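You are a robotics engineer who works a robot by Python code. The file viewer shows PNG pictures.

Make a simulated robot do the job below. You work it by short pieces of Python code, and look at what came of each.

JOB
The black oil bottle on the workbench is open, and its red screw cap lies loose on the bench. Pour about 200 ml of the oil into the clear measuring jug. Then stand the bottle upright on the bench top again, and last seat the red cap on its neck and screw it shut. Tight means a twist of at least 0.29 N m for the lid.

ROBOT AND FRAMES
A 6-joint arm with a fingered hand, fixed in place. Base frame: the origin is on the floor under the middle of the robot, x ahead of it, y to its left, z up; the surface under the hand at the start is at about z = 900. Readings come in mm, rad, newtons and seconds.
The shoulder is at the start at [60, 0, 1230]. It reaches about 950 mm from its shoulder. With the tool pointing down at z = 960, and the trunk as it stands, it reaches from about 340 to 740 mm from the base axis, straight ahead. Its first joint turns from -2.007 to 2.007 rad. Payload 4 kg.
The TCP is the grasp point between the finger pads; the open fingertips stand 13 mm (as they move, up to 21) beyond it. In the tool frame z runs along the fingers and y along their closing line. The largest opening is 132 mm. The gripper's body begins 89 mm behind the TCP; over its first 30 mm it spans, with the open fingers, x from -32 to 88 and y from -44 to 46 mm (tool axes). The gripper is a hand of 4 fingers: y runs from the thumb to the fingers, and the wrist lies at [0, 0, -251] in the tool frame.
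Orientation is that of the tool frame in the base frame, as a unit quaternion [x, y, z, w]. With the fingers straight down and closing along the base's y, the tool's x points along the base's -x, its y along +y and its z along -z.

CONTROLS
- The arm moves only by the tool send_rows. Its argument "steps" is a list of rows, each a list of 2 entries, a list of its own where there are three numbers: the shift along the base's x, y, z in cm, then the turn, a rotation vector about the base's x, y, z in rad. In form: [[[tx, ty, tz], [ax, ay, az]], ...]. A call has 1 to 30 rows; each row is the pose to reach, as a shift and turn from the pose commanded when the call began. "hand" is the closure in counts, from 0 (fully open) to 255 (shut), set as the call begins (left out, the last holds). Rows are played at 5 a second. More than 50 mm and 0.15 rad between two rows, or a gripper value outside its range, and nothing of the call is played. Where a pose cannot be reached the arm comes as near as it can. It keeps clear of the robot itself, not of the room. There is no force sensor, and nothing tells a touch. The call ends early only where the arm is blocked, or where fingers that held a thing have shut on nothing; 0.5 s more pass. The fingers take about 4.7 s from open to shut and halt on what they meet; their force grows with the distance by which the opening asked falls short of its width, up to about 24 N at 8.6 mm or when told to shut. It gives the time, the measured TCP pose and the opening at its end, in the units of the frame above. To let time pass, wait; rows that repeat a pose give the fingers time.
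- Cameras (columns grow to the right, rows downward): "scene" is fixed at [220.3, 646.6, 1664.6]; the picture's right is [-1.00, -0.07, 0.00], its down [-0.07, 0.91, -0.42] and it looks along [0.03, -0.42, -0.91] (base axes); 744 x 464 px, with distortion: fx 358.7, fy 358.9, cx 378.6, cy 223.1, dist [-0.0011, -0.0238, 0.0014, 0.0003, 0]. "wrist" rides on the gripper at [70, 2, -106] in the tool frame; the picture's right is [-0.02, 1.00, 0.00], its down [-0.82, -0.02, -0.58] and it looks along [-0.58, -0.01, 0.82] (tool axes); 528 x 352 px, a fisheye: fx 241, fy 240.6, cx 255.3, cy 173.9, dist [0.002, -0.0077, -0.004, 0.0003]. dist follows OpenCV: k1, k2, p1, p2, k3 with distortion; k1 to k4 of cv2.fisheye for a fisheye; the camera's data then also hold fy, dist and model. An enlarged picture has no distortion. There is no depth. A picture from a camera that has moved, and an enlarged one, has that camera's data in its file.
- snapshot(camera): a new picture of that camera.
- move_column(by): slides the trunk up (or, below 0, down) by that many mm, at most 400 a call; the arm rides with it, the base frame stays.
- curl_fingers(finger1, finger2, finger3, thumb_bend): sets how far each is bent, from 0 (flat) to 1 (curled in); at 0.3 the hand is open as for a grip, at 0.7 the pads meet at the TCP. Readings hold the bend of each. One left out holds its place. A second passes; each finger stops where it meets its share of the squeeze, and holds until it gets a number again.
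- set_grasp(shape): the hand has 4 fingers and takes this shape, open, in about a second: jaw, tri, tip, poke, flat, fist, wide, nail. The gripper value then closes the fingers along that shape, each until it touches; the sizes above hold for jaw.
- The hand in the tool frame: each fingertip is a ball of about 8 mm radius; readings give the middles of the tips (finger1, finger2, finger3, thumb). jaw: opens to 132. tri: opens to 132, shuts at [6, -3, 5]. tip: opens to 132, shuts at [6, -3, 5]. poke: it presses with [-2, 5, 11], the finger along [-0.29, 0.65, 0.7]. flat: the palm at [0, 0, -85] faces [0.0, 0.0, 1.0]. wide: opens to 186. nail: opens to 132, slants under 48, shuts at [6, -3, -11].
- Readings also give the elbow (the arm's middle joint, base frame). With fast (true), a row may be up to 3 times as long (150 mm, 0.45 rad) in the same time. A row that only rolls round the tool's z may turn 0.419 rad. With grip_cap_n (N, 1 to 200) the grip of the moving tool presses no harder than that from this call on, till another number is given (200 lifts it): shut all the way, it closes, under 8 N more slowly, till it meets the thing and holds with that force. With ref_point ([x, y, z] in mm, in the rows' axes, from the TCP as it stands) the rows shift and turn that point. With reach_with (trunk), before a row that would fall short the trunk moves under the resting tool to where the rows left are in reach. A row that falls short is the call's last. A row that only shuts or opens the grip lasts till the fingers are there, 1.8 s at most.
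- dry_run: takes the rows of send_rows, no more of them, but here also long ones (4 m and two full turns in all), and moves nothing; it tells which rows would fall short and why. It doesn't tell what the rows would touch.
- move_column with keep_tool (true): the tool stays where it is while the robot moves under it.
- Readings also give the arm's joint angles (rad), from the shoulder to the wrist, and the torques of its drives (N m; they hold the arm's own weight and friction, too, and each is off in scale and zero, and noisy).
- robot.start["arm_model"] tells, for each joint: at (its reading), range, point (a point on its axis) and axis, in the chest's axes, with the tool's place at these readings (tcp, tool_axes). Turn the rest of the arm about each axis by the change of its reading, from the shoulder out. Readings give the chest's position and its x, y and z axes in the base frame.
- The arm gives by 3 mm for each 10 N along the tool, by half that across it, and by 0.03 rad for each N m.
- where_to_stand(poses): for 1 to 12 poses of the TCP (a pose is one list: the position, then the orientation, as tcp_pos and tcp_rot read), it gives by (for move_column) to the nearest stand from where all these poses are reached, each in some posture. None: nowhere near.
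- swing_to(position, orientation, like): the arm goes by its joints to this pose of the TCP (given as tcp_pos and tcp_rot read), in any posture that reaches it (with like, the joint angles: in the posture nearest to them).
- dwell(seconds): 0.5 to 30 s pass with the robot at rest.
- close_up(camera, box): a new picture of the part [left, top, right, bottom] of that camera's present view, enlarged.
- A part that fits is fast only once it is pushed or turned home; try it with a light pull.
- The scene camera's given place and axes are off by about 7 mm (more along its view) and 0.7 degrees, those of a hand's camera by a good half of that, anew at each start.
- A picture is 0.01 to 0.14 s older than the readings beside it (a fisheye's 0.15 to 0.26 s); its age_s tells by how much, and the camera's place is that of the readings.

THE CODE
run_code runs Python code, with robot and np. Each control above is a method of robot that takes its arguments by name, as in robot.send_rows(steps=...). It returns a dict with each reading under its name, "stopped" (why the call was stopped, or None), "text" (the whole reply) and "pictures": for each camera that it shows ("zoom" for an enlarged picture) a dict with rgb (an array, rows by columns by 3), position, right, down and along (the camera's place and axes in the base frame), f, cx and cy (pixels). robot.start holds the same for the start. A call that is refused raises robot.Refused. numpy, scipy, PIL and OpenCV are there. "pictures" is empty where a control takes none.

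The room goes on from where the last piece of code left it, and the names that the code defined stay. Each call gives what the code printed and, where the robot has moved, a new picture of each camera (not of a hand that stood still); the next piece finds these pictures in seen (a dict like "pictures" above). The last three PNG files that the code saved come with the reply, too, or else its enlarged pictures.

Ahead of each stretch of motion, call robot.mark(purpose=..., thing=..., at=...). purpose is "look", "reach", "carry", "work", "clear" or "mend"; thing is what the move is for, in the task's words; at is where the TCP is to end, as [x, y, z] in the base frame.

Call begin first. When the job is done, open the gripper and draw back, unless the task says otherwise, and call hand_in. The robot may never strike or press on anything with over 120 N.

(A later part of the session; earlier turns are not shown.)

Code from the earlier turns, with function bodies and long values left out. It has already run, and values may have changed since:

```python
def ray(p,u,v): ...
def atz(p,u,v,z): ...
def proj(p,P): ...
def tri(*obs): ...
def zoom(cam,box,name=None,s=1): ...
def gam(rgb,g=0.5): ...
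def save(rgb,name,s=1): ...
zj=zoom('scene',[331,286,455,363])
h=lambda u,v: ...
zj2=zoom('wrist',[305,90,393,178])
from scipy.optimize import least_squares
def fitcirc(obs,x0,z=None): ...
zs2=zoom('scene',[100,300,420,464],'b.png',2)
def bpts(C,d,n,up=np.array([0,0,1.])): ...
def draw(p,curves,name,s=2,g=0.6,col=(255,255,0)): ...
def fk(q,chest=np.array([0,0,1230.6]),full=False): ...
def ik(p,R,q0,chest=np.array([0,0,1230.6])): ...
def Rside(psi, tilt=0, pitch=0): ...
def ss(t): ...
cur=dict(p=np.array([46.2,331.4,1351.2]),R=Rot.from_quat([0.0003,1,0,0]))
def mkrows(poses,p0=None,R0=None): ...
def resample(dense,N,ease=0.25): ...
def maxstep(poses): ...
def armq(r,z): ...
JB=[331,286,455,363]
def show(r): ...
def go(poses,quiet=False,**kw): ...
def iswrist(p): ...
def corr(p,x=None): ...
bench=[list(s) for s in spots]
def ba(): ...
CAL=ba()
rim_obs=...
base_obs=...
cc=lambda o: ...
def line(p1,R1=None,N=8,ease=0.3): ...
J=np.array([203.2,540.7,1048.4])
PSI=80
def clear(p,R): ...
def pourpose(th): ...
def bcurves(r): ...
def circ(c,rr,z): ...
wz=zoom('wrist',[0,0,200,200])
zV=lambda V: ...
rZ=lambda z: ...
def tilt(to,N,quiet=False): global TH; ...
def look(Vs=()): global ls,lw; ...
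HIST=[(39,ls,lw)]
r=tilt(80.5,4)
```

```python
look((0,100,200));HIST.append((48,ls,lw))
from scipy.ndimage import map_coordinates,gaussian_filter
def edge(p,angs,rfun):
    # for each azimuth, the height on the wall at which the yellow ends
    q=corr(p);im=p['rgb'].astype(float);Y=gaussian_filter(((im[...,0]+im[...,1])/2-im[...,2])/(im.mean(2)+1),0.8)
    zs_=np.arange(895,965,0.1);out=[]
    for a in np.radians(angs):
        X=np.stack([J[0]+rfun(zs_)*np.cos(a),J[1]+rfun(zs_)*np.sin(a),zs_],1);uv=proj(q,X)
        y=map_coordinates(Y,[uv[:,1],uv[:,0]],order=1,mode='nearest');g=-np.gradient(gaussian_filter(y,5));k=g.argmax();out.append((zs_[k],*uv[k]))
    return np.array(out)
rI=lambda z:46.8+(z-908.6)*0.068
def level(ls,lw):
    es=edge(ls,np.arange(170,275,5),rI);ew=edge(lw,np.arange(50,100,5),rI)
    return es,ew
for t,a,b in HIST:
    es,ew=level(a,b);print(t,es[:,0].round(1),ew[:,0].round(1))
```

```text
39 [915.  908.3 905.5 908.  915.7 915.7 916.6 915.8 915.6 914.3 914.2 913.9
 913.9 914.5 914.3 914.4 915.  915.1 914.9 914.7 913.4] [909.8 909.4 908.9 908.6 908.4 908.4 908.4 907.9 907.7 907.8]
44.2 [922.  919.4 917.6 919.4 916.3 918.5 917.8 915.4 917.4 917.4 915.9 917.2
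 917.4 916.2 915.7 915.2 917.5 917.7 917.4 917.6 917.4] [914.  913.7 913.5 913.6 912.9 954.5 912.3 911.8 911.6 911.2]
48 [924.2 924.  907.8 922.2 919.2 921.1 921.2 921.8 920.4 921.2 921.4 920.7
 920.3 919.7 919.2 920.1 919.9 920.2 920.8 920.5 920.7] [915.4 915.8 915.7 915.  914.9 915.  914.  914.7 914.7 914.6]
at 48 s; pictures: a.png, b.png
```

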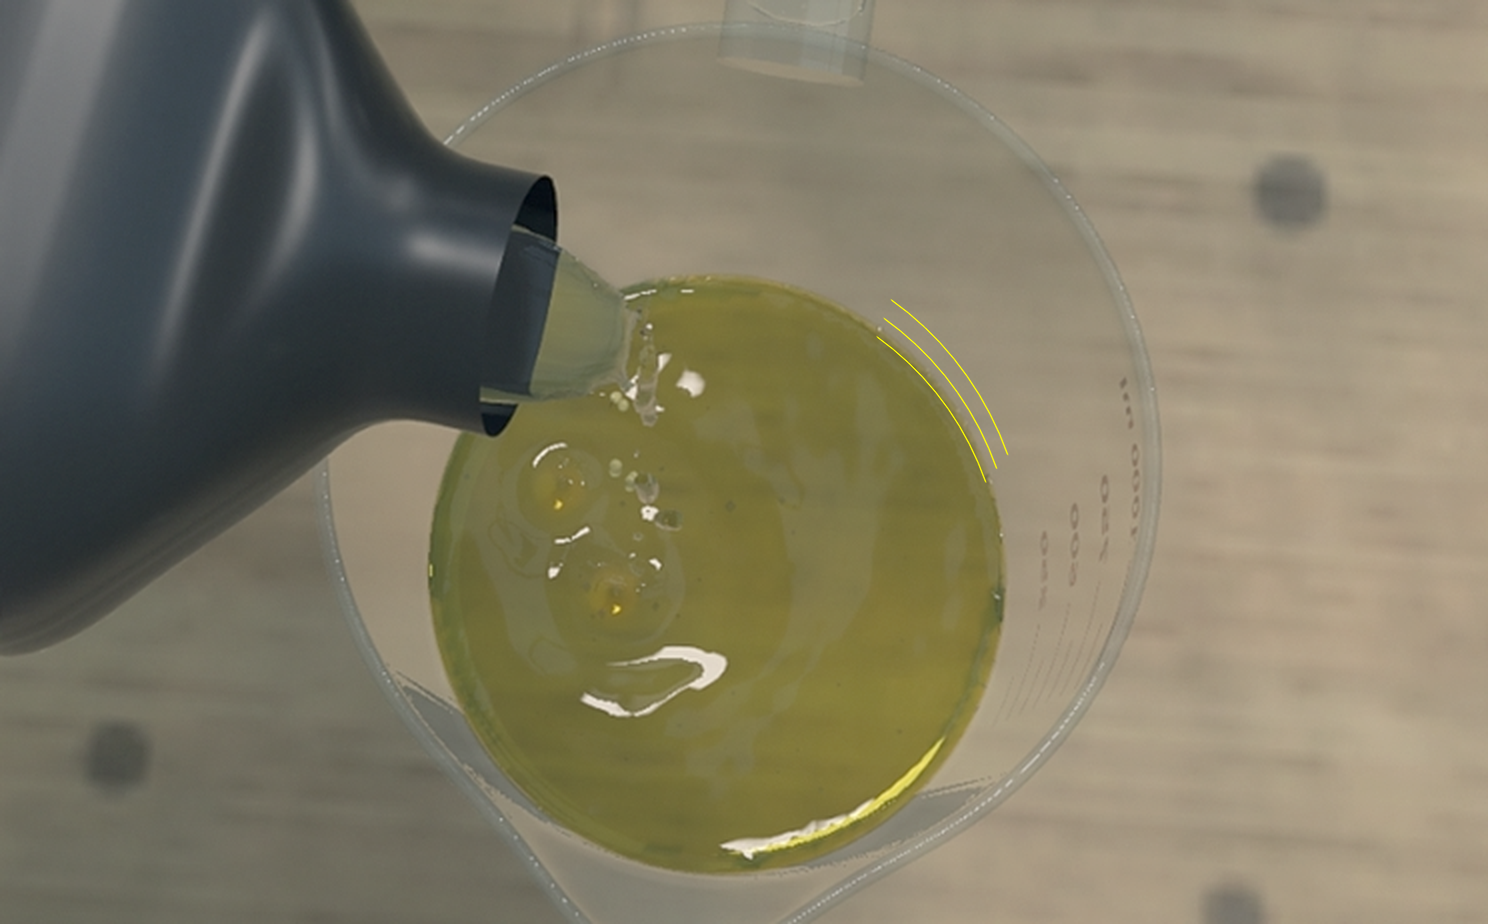

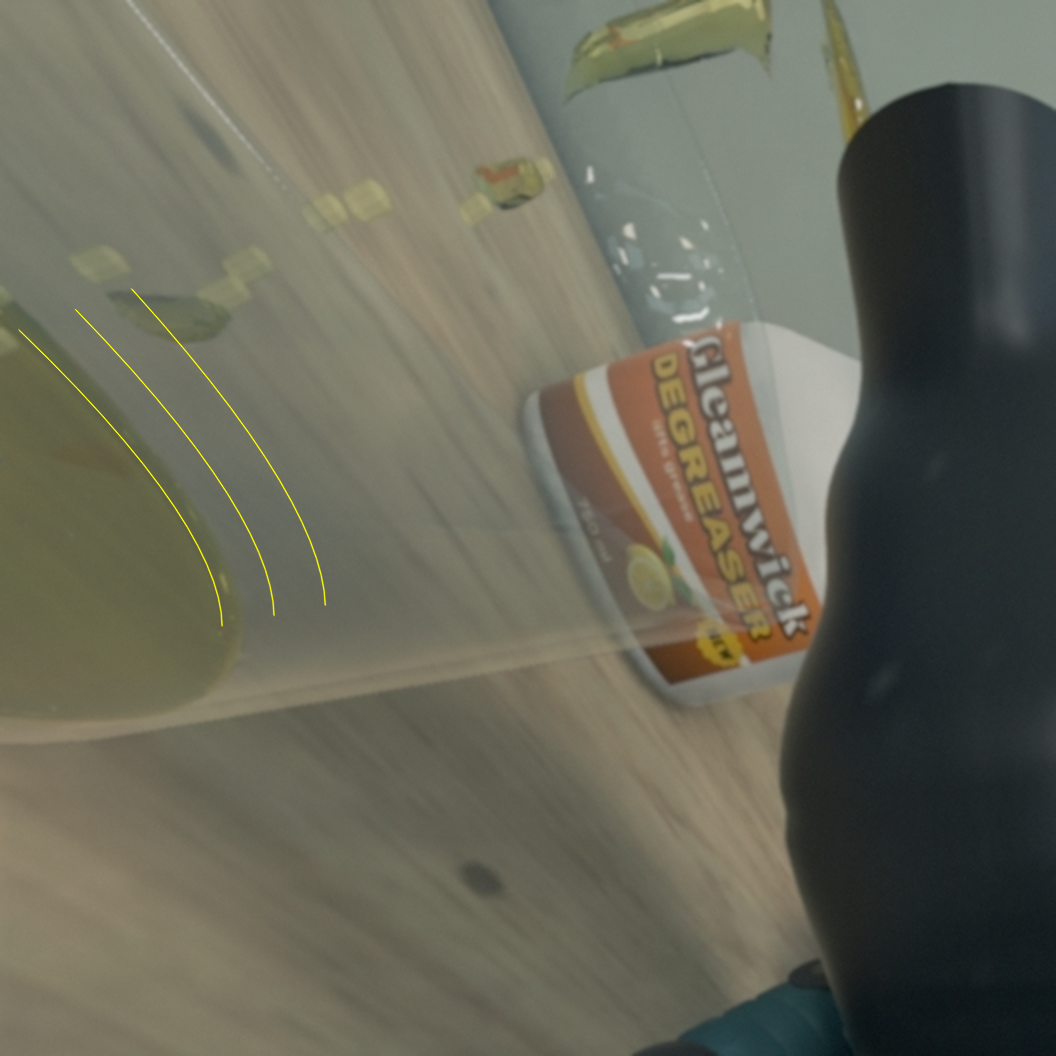

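```python
r=tilt(82.5,5)
def look2(t):
    global ls,lw
    ls=zoom('scene',JB);lw=zoom('wrist',[0,0,200,200]);HIST.append((t,ls,lw))
    draw(corr(ls),[circ(J,rI(zV(V)),zV(V))[50:60] for V in (125,200,250)]+[circ(J,rI(zV(V)),zV(V))[33:37] for V in (125,200,250)],'a.png',g=0.8)
    draw(corr(lw),[circ(J,rI(zV(V)),zV(V))[10:25] for V in (0,100,200)],'b.png',g=0.8)
    es,ew=level(ls,lw);print(t,np.median(es[:,0]).round(1),np.median(ew[:,0]).round(1))
look2(r['time']+.5)
```

```text
t 53.0 stopped None pos [348.5, 509.6, 1087.7] err [ 0.1 -0.4  1. ] [ 0.003  0.001 -0.   ] open 54.8
 q [-0.82, 1.059, 0.0, 2.208, -0.579, -1.679, 0.063] tau [-1.44, -17.62, 0.41, -2.24, -0.11, -3.82, -0.01] chest [-0.7, 1.7, 1230.0]
 tips [[18.5, 27.8, 3.9], [-17.3, 28.6, 4.3], [-18.0, -38.6, 6.0], [18.0, -38.9, 4.9]]
53.5 925.7 918.9
at 54 s; pictures: scene, wrist, a.png, b.png
```

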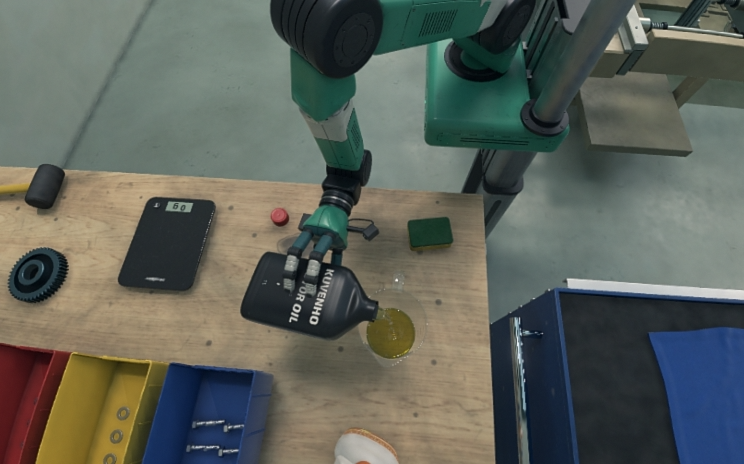

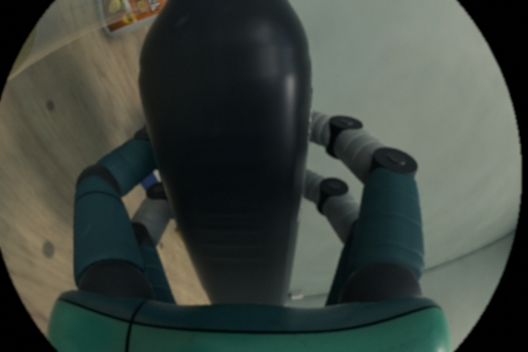

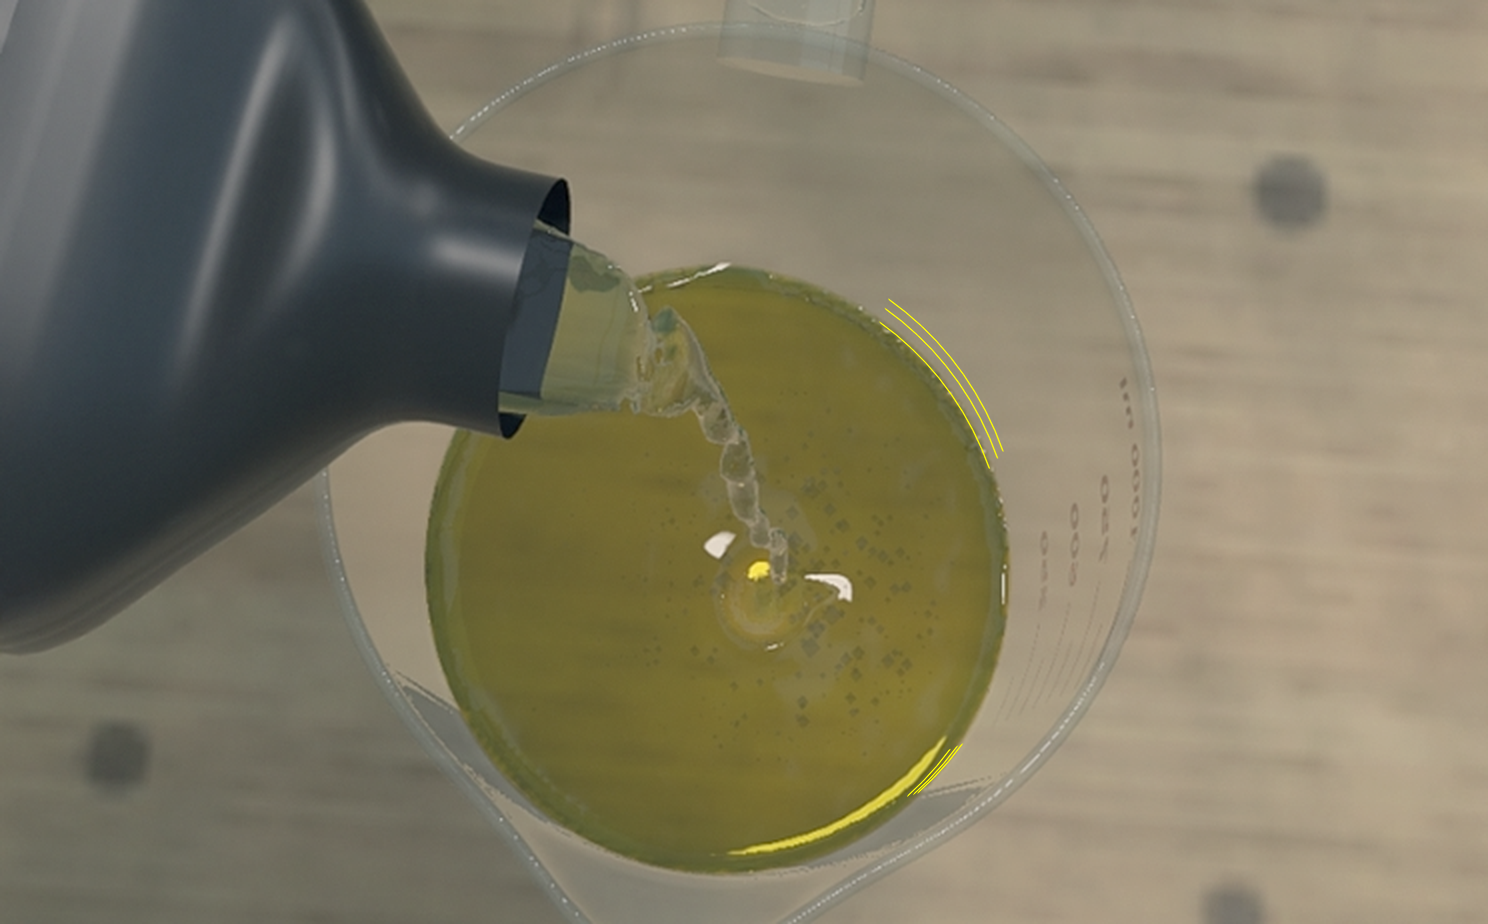

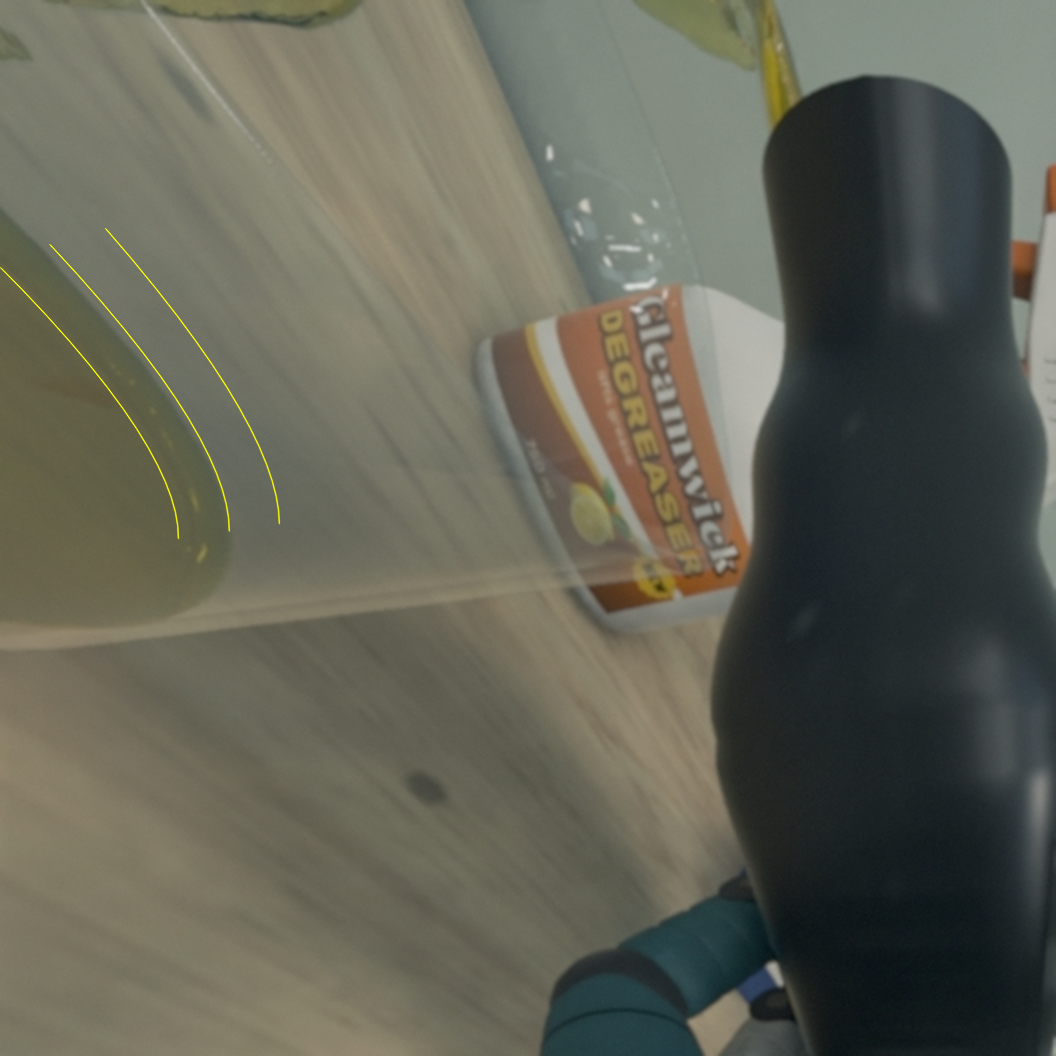

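```python
def oncone(p,u,v,rfun,far=True):
    zs_=np.arange(880,1060,0.05);o,dd=ray(corr(p),*h(u,v));X=o+np.outer((zs_-o[2])/dd[2],dd);f=np.hypot(X[:,0]-J[0],X[:,1]-J[1])-rfun(zs_)
    k=np.where(np.diff(np.sign(f))!=0)[0];return [(X[i].round(1),round(np.degrees(np.arctan2(X[i,1]-J[1],X[i,0]-J[0])))) for i in k]
rM=lambda z:52.5+(z-940.7)*0.068
for uv in [(70,697),(65,640),(58,577),(50,510),(42,436),(33,354)]: print(oncone(wz,*uv,rM))
for uv in [(995,720),(1005,718),(1019,714),(1033,708),(1047,703),(1061,696)]: print('s',oncone(zj,*uv,rM))
for uv in [(230,778),(320,797)]: print('floor',oncone(wz,*uv,lambda z:45+0*z))
for uv in [(232,640),(205,570),(150,490),(50,385)]: print('floor',oncone(HIST[0][2],*uv,lambda z:45+0*z))
print('spot',tri((corr(zj),*h(117,757)),(corr(lw),*h(426,787))),tri((corr(zj),*h(117,757)),(corr(HIST[2][2]),*h(482,879))))
print('spot2',tri((corr(zs2),*h(1467,595)),(corr(wz),*h(393,652))),tri((corr(zs2),*h(1467,595)),(corr(lw),*h(186,88))))
print('floor ring',fitcirc([(corr(zj),[(459,580),(715,308),(975,580),(720,853)])],[203,540,45],z=908))
print('outer ring',fitcirc(cc(base_obs)[:1],[203,540,45],z=906),fitcirc(cc(rim_obs)[:1],[203,540,45],z=1048))
def sedge(p):
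    im=p['rgb'].astype(float);Y=gaussian_filter(((im[...,0]+im[...,1])/2-im[...,2])/(im.mean(2)+1),0.7);pts=[]
    for a in np.radians(np.arange(-95,200,5)):
        rr=np.arange(135,170,0.1);u=358+rr*np.cos(a);v=286+rr*np.sin(a);g=-np.gradient(gaussian_filter(map_coordinates(Y,[v,u],order=1),4));k=g.argmax();pts.append((u[k],v[k]))
    return pts
def sfit(p):
    pts=sedge(p);q=corr(p)
    s=least_squares(lambda x:[np.linalg.norm(atz(q,u,v,x[0])[:2]-[x[2],J[1]])-x[1] for u,v in pts],[920,48,203],loss='soft_l1',f_scale=0.2);return s.x.round(2),rI(s.x[0]).round(2)
for t,a,b in HIST: print(t,sfit(a))
```

```text
[(array([157.4, 563.6, 920.5]), 153), (array([ 217.2,  485.2, 1010.3]), -76)]
[(array([156.5, 564.2, 936.5]), 153), (array([ 217.4,  484.7, 1018.8]), -76)]
[(array([155.6, 564.7, 952.1]), 153), (array([ 217.5,  484.2, 1026.9]), -76)]
[(array([154.7, 565. , 966.7]), 153), (array([ 217.6,  483.7, 1034.4]), -76)]
[(array([153.8, 565.5, 981. ]), 153), (array([ 217.8,  483.2, 1041.5]), -76)]
[(array([152.9, 565.9, 994.9]), 153), (array([ 217.9,  482.7, 1048.4]), -76)]
s [(array([156.6, 563. , 927.9]), 154)]
s [(array([156.1, 564.1, 941.8]), 154)]
s [(array([155.3, 565.2, 959.5]), 153)]
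s [(array([154.5, 565.8, 974.9]), 153)]
s [(array([153.7, 566.6, 990.4]), 152)]
s [(array([ 152.8,  567. , 1003.9]), 152)]
floor [(array([175.1, 575.9, 904.3]), 129), (array([220.8, 499.3, 993.1]), -67)]
floor [(array([188.6, 583.3, 905.8]), 109), (array([228. , 503.2, 993.9]), -56)]
floor [(array([237.1, 570.3, 910.4]), 41), (array([245.1, 524.3, 965. ]), -21)]
floor [(array([225.3, 579.9, 909.2]), 61), (array([240.4, 515.5, 981.9]), -34)]
floor [(array([212.8, 584.7, 909.4]), 78), (array([235.5, 509.4, 991.8]), -44)]
floor [(array([198.9, 585.5, 909.5]), 96), (array([229.8, 504.5, 997.7]), -54)]
spot (array([302.3, 577.2, 899.8]), [0.0, 0.0]) (array([302.4, 577.3, 900.8]), [0.3, 0.3])
spot2 (array([147.5, 683.6, 898.7]), [0.5, 0.5]) (array([147.6, 683.6, 899.1]), [0.5, 0.5])
floor ring (array([203.1, 540.8,  44.2]), np.float64(0.4))
outer ring (array([203.1, 540.8,  47.9]), np.float64(0.52)) (array([203.2, 540.2,  59.3]), np.float64(0.51))
39 (array([912.51,  47.81, 203.77]), np.float64(47.07))
44.2 (array([912.76,  48.23, 203.41]), np.float64(47.08))
48 (array([915.96,  48.45, 203.41]), np.float64(47.3))
53.5 (array([920.56,  48.73, 203.47]), np.float64(47.61))
at 54 s; pictures: none, as the robot has not moved
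```

```python
def meas():
    global ls,lw
    a=robot.close_up(camera='scene',box=JB);b=robot.close_up(camera='wrist',box=[0,0,200,200])
    ls=a['pictures']['zoom'];lw=b['pictures']['zoom'];t=b.get('time');HIST.append((t,ls,lw))
    es,ew=level(ls,lw);vs=100+(np.median(es[:,0])-925.7)*7.8;vw=100+(np.median(ew[:,0])-918.9)*7.8
    print(t,round(vs),round(vw));return (vs+vw)/2
for i in range(8):
    if meas()>160: break
def drawlv():
    rO=lambda z:rI(z)+1.1
    draw(corr(ls),[circ(J,rO(zV(V)),zV(V))[50:60] for V in (125,200,250)],'a.png',g=0.8)
    draw(corr(lw),[circ(J,rO(zV(V)),zV(V)-4.3)[10:25] for V in (125,200,250)],'b.png',g=0.8)
drawlv()
```

```text
None 137 128
None 144 143
None 149 146
None 153 148
None 155 150
None 157 152
None 147 159
None 163 157
at 64 s; pictures: a.png, b.png
```

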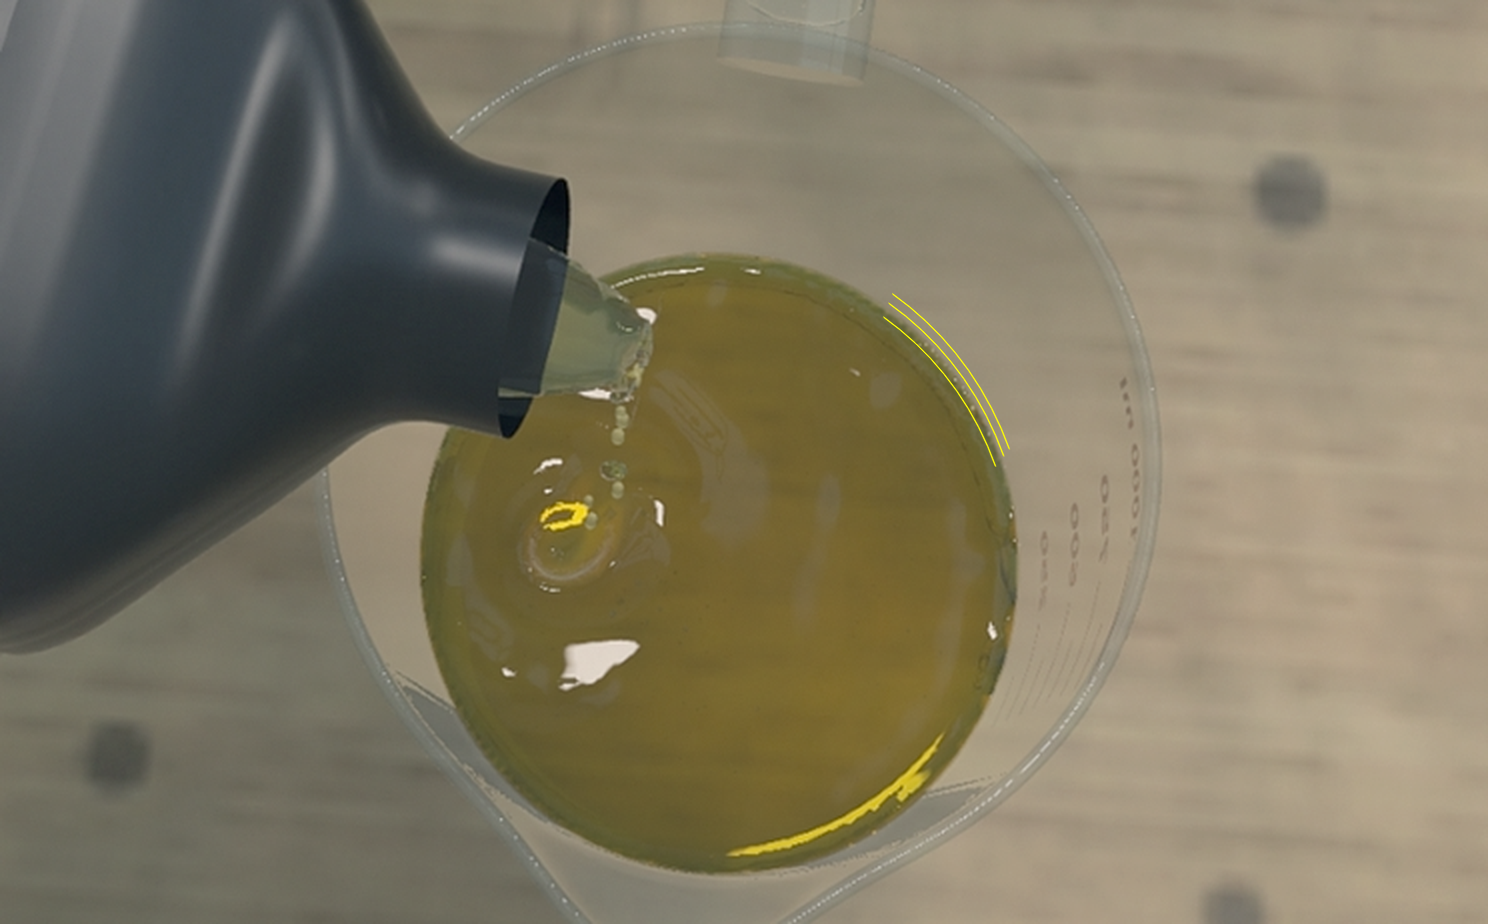

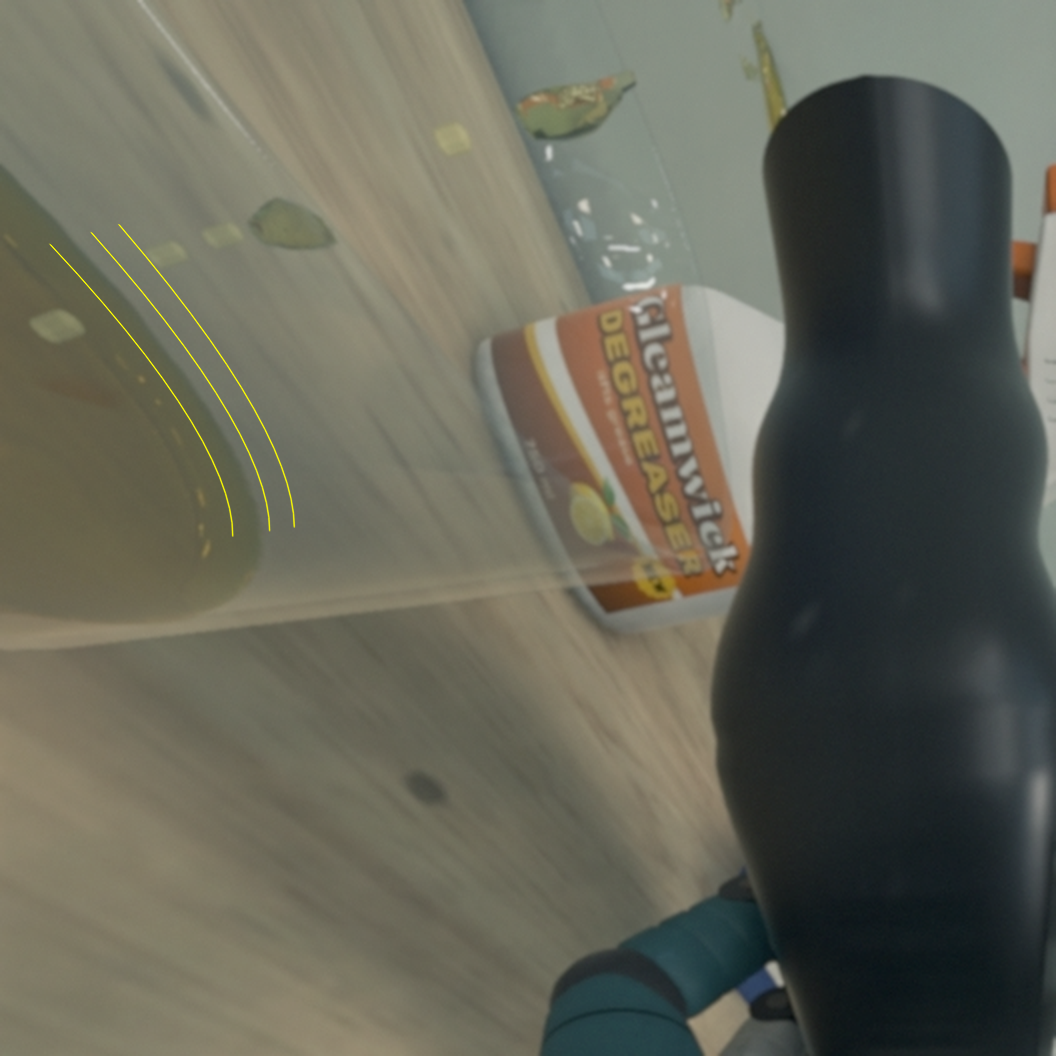

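```python
r=tilt(83.7,3,quiet=True)
back=[pourpose(th) for th in (81.5,78.5,75.5,73,71,69,67,64.5,62,59,56,53,50,47.5,46,45)]
for i in range(14):
    if meas()>196: break
r=go(back);TH=45
ls=zoom('scene',JB);lw=zoom('wrist',[0,0,200,230]);drawlv()
```

```text
None 160 177
None 118 186
None 183 200
None 187 198
None 193 204
t 76.5 stopped None pos [339.4, 512.2, 1044.9] err [ 0.9  0.4 -0.5] [-0.002  0.     0.002] open 54.7
 q [-0.843, 1.173, 0.0, 2.159, -0.562, -1.731, 0.684] tau [-1.1, -18.42, 0.53, -1.43, -0.15, -3.26, -0.04] chest [-0.7, 1.6, 1230.0]
 tips [[18.5, 27.8, 3.9], [-17.3, 28.6, 4.3], [-18.0, -38.6, 6.0], [18.0, -38.9, 4.9]]
at 77 s; pictures: scene, wrist, a.png, b.png
```

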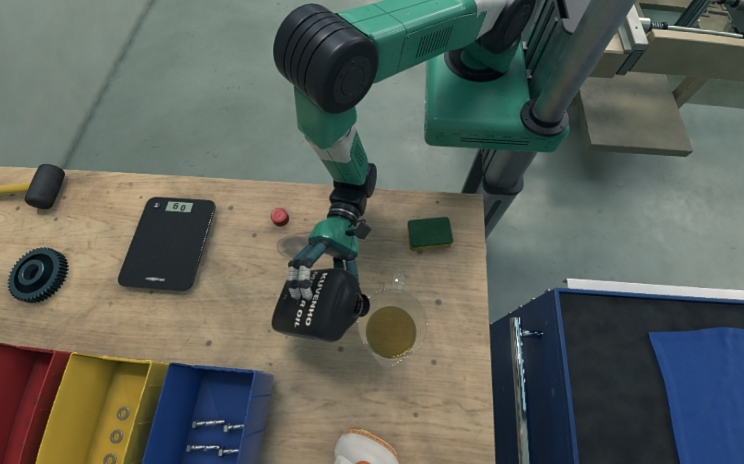

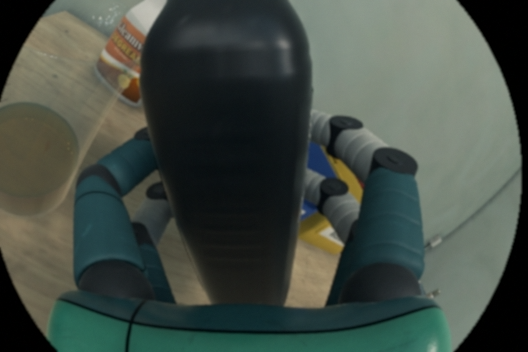

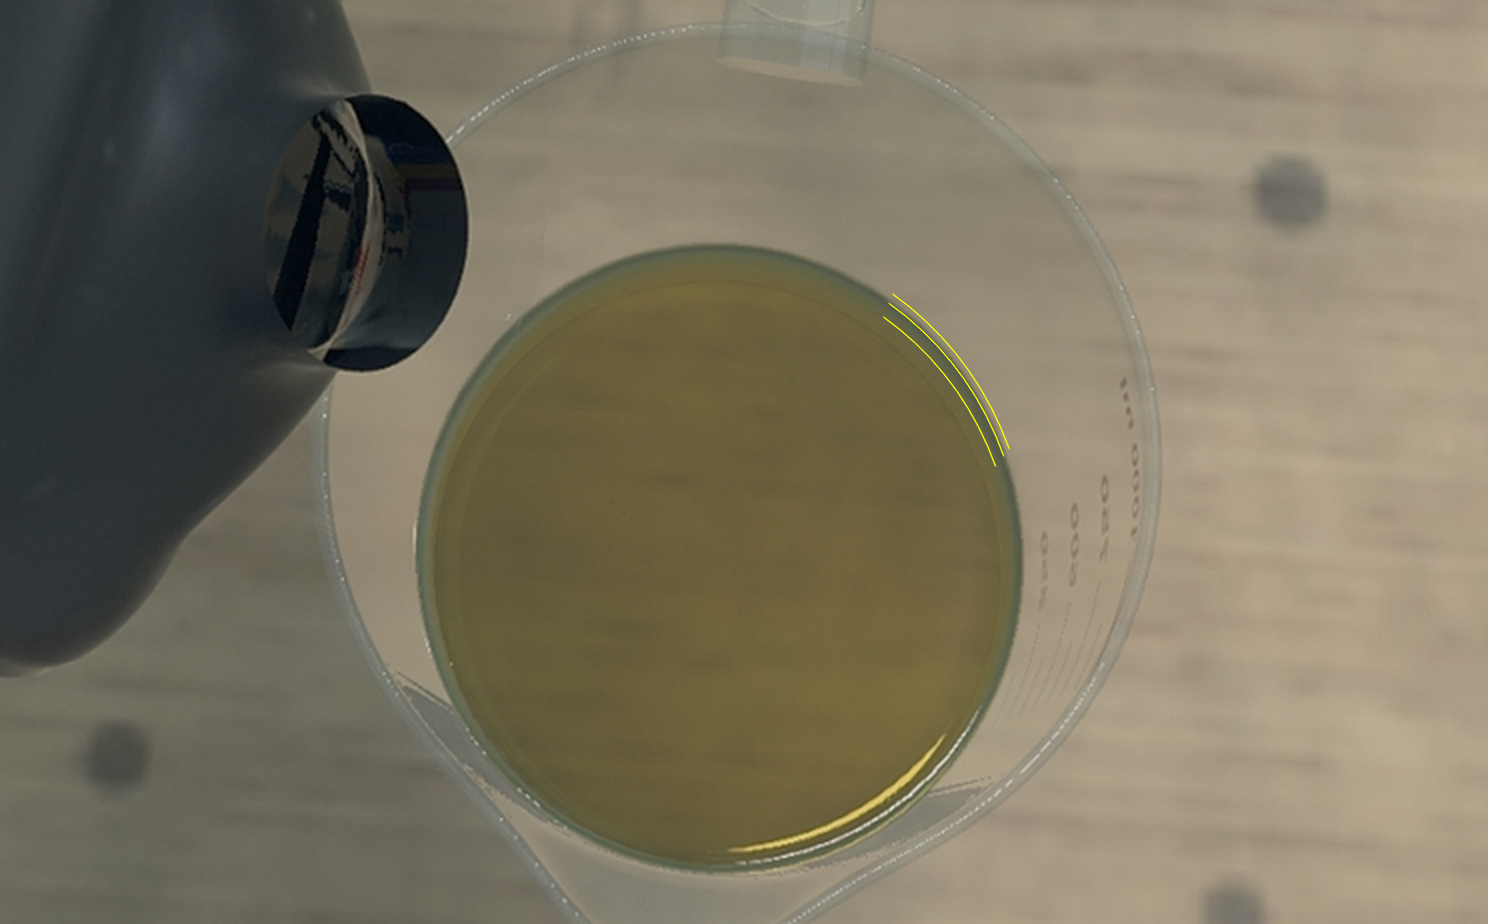

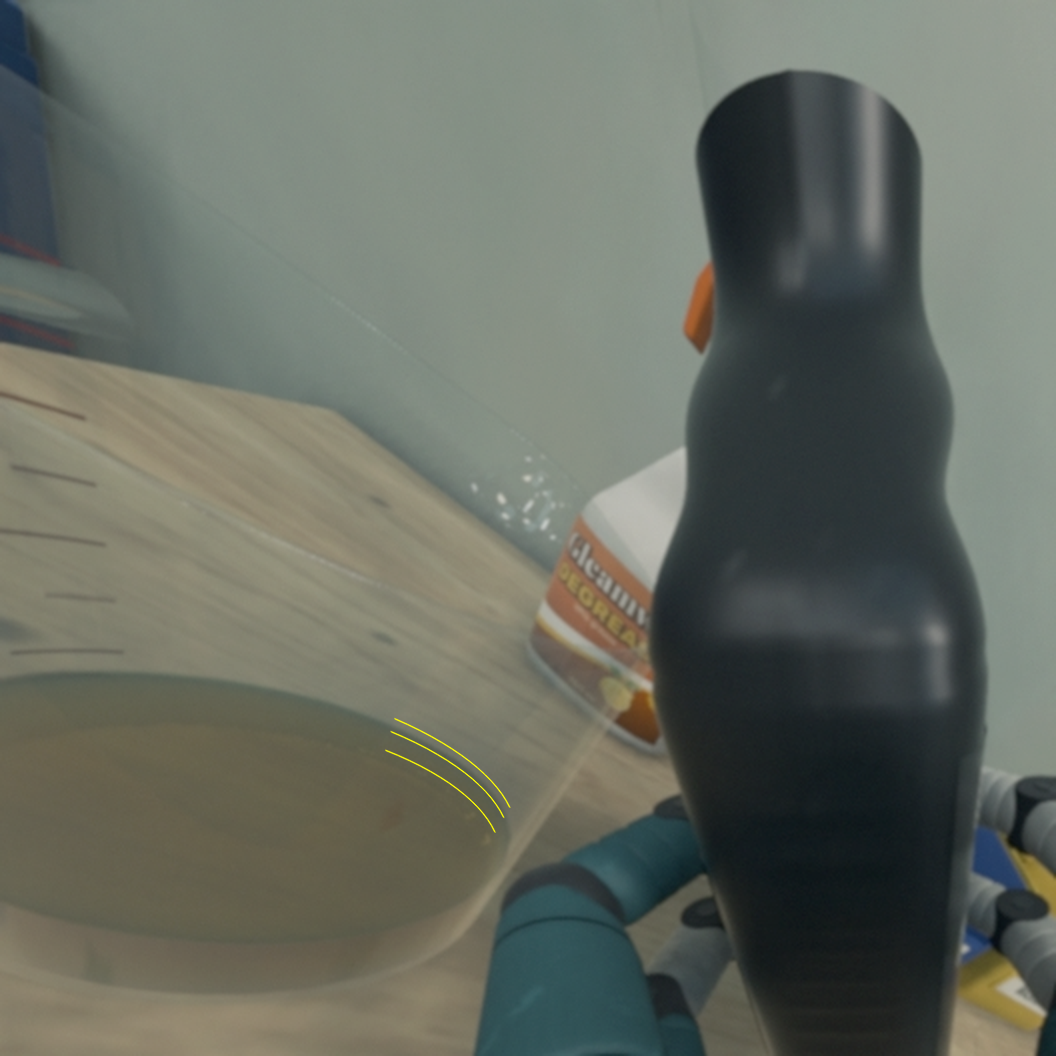

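```python
lw45=lw
lw83=HIST[3][2]
bench[6]+=[(lw83,*h(426,787)),(HIST[2][2],*h(482,879))]
bench.append([(zs2,*h(1467,595)),(wz,*h(393,652)),(lw83,*h(186,88)),(lw45,*h(383,637))])
CAL_old=CAL.copy();CAL=ba()
J_old=J.copy()
f1=fitcirc(cc(rim_obs),[190,530,60,1040]);f2=fitcirc(cc(base_obs),[190,530,50,900]);print(f1,f2)
for a,b in [((1043,540),(432,259)),((1074,514),(477,294))]: print(tri((corr(zj),*h(*a)),(corr(zj2),*h(*b))))
print('250 tick',tri((corr(zj),*h(1005,718)),(corr(lw45),*h(124,652))))
print('oil',fitcirc([(corr(ls),[(417,555),(718,243),(1023,560),(720,871),(935,338),(505,333)]),(corr(lw45),[(100,672),(250,684),(400,730),(510,845),(430,912),(260,942),(100,927)])],[203,541,50,932]))
zz=zoom('wrist',[0,60,110,230]);save(gam(zz['rgb'],0.8),'a.png',2)
zz2=zoom('scene',[290,250,470,390]);save(zz2['rgb'],'b.png',2)
```

```text
cal [ 9.6501e+00 -7.8543e+00  3.2570e-01 -5.9000e-03 -1.3400e-02  2.2000e-03
  1.4933e+00  2.4889e+00  1.3180e-01 -2.3000e-03 -1.2000e-03 -6.0000e-04] bench 902.8 rms 0.98 4.0
[[ 551.3  468.9 1113.5]
 [ 478.5  298.9  923.4]
 [ 500.   472.1  934.5]
 [ 151.7  536.3  940.9]
 [ 145.9  535.  1025. ]]
(array([ 203.7,  540.5,   59.5, 1048.8]), np.float64(0.99)) (array([203.8, 541.8,  49. , 906.2]), np.float64(2.06))
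(array([151.7, 536.4, 941. ]), [0.2, 0.2])
(array([149.5, 536.2, 970.9]), [0.3, 0.3])
250 tick (array([156.8, 564.4, 939.1]), [0.2, 0.2])
oil (array([203.7, 540.7,  49.3, 935.3]), np.float64(1.35))
at 77 s; pictures: a.png, b.png
```

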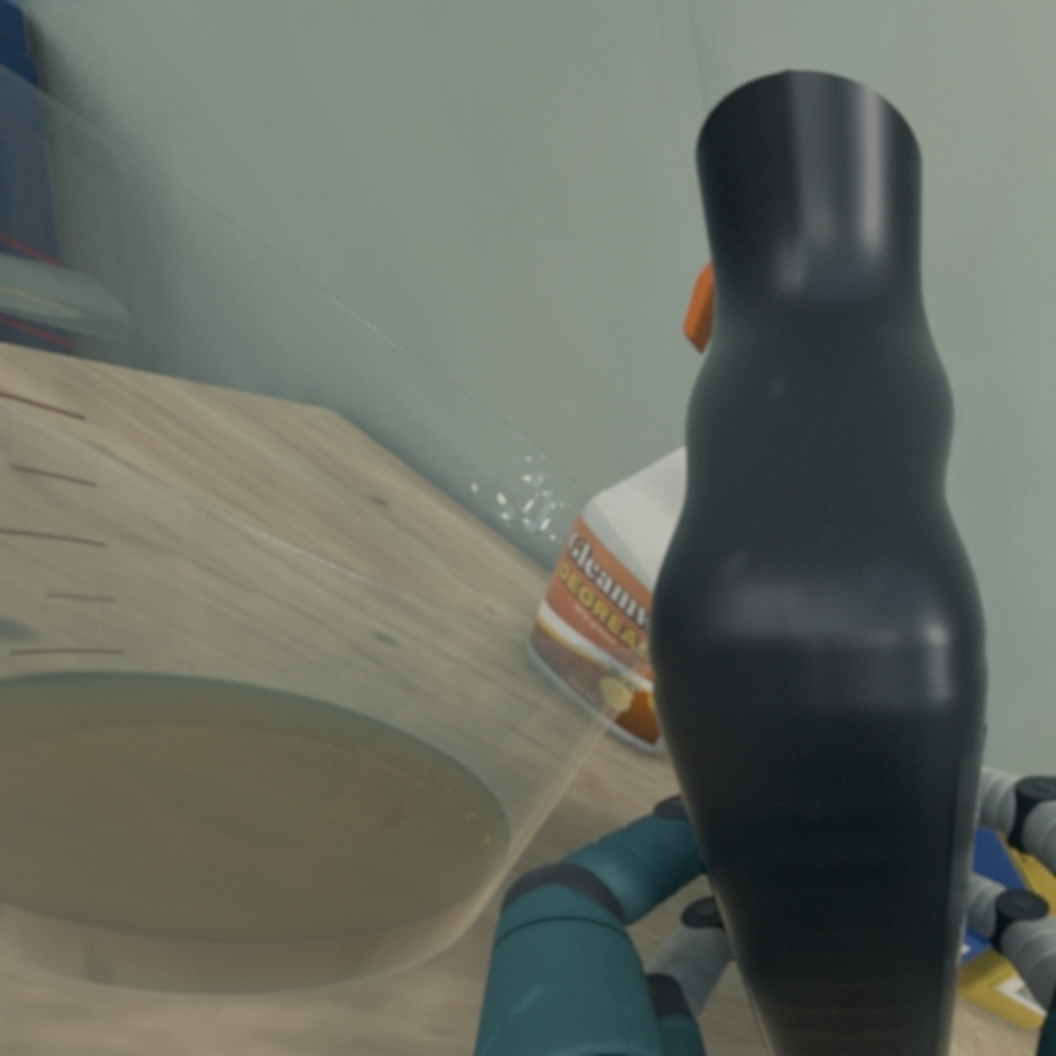

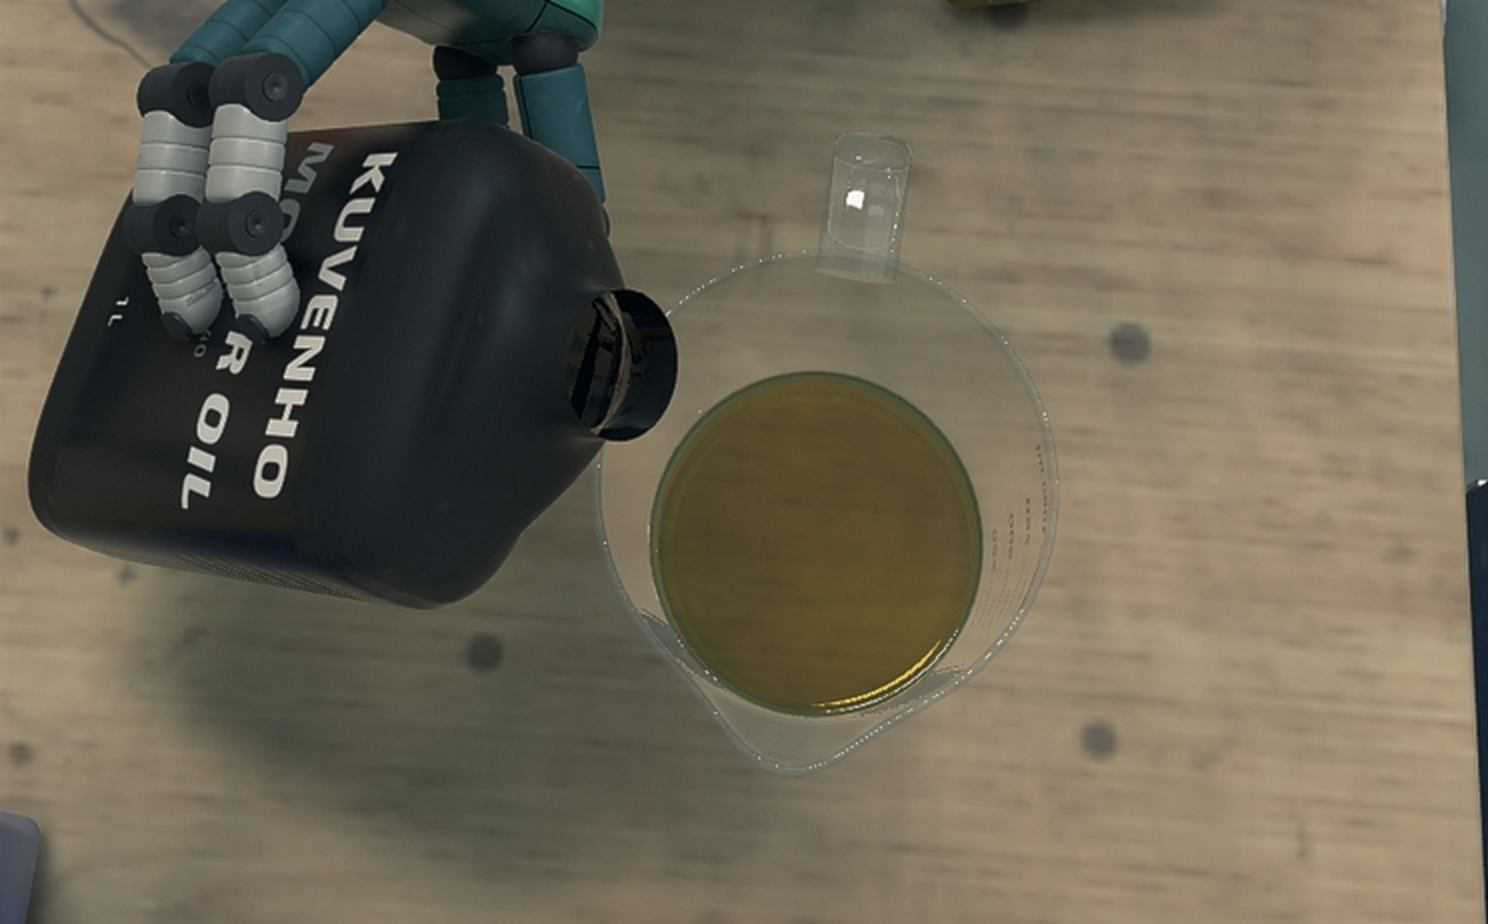

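```python
PS2=33.;d2=np.array([np.cos(np.radians(PS2)),np.sin(np.radians(PS2)),0]);n2=np.array([-d2[1],d2[0],0])
B2=np.array([518.,447.,0]);G2=B2-5*d2-5*n2;G2[2]=991.8
dense=[];p0=cur['p'].copy()
for t in np.linspace(0,1,121):
    s=1-(1-min(t/0.9,1))**1.6
    s=s**1.35
    p=p0+(G2-p0)*s;p[2]=p0[2]+(G2[2]+8-p0[2])*np.clip((t-0.35)/0.65,0,1)**2
    dense.append((p,Rside(PSI+(PS2-PSI)*s,-0.6+45.6*(1-min(t/0.65,1))**1.6)))
path3=resample(dense,22,0.25)+[(G2+[0,0,dz],dense[-1][1]) for dz in (5.5,3.2,1.3,0)]
print(maxstep(path3),[clear(*x) for x in path3[:8]])
robot.mark(purpose='carry',thing='black oil bottle',at=G2.tolist())
r=go(path3)
g2=zoom('scene',[160,200,320,310]);draw(corr(g2),[bpts(B2+[0,0,903.5],d2,n2)[k] for k in (0,4,9)],'a.png')
```

```text
(np.float64(16.2), 0.08) [(np.float64(22.0), np.float64(19.0)), (np.float64(24.0), np.float64(20.0)), (np.float64(28.0), np.float64(22.0)), (np.float64(34.0), np.float64(25.0)), (np.float64(43.0), np.float64(31.0)), (np.float64(54.0), np.float64(37.0)), (np.float64(66.0), np.float64(43.0)), (np.float64(78.0), np.float64(50.0))]
t 82.0 stopped None pos [515.5, 439.5, 992.7] err [-1.  -0.6  0.9] [0.001 0.    0.   ] open 54.2
 q [-0.888, 1.311, 0.0, 1.944, 0.314, -1.679, 1.616] tau [-1.62, -16.97, 0.42, -1.88, 0.06, -2.45, 0.14] chest [-0.6, 1.4, 1230.1]
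 tips [[18.5, 27.8, 3.9], [-17.3, 28.6, 4.3], [-18.0, -38.6, 6.0], [18.0, -38.9, 4.9]]
at 82 s; pictures: scene, wrist, a.png
```

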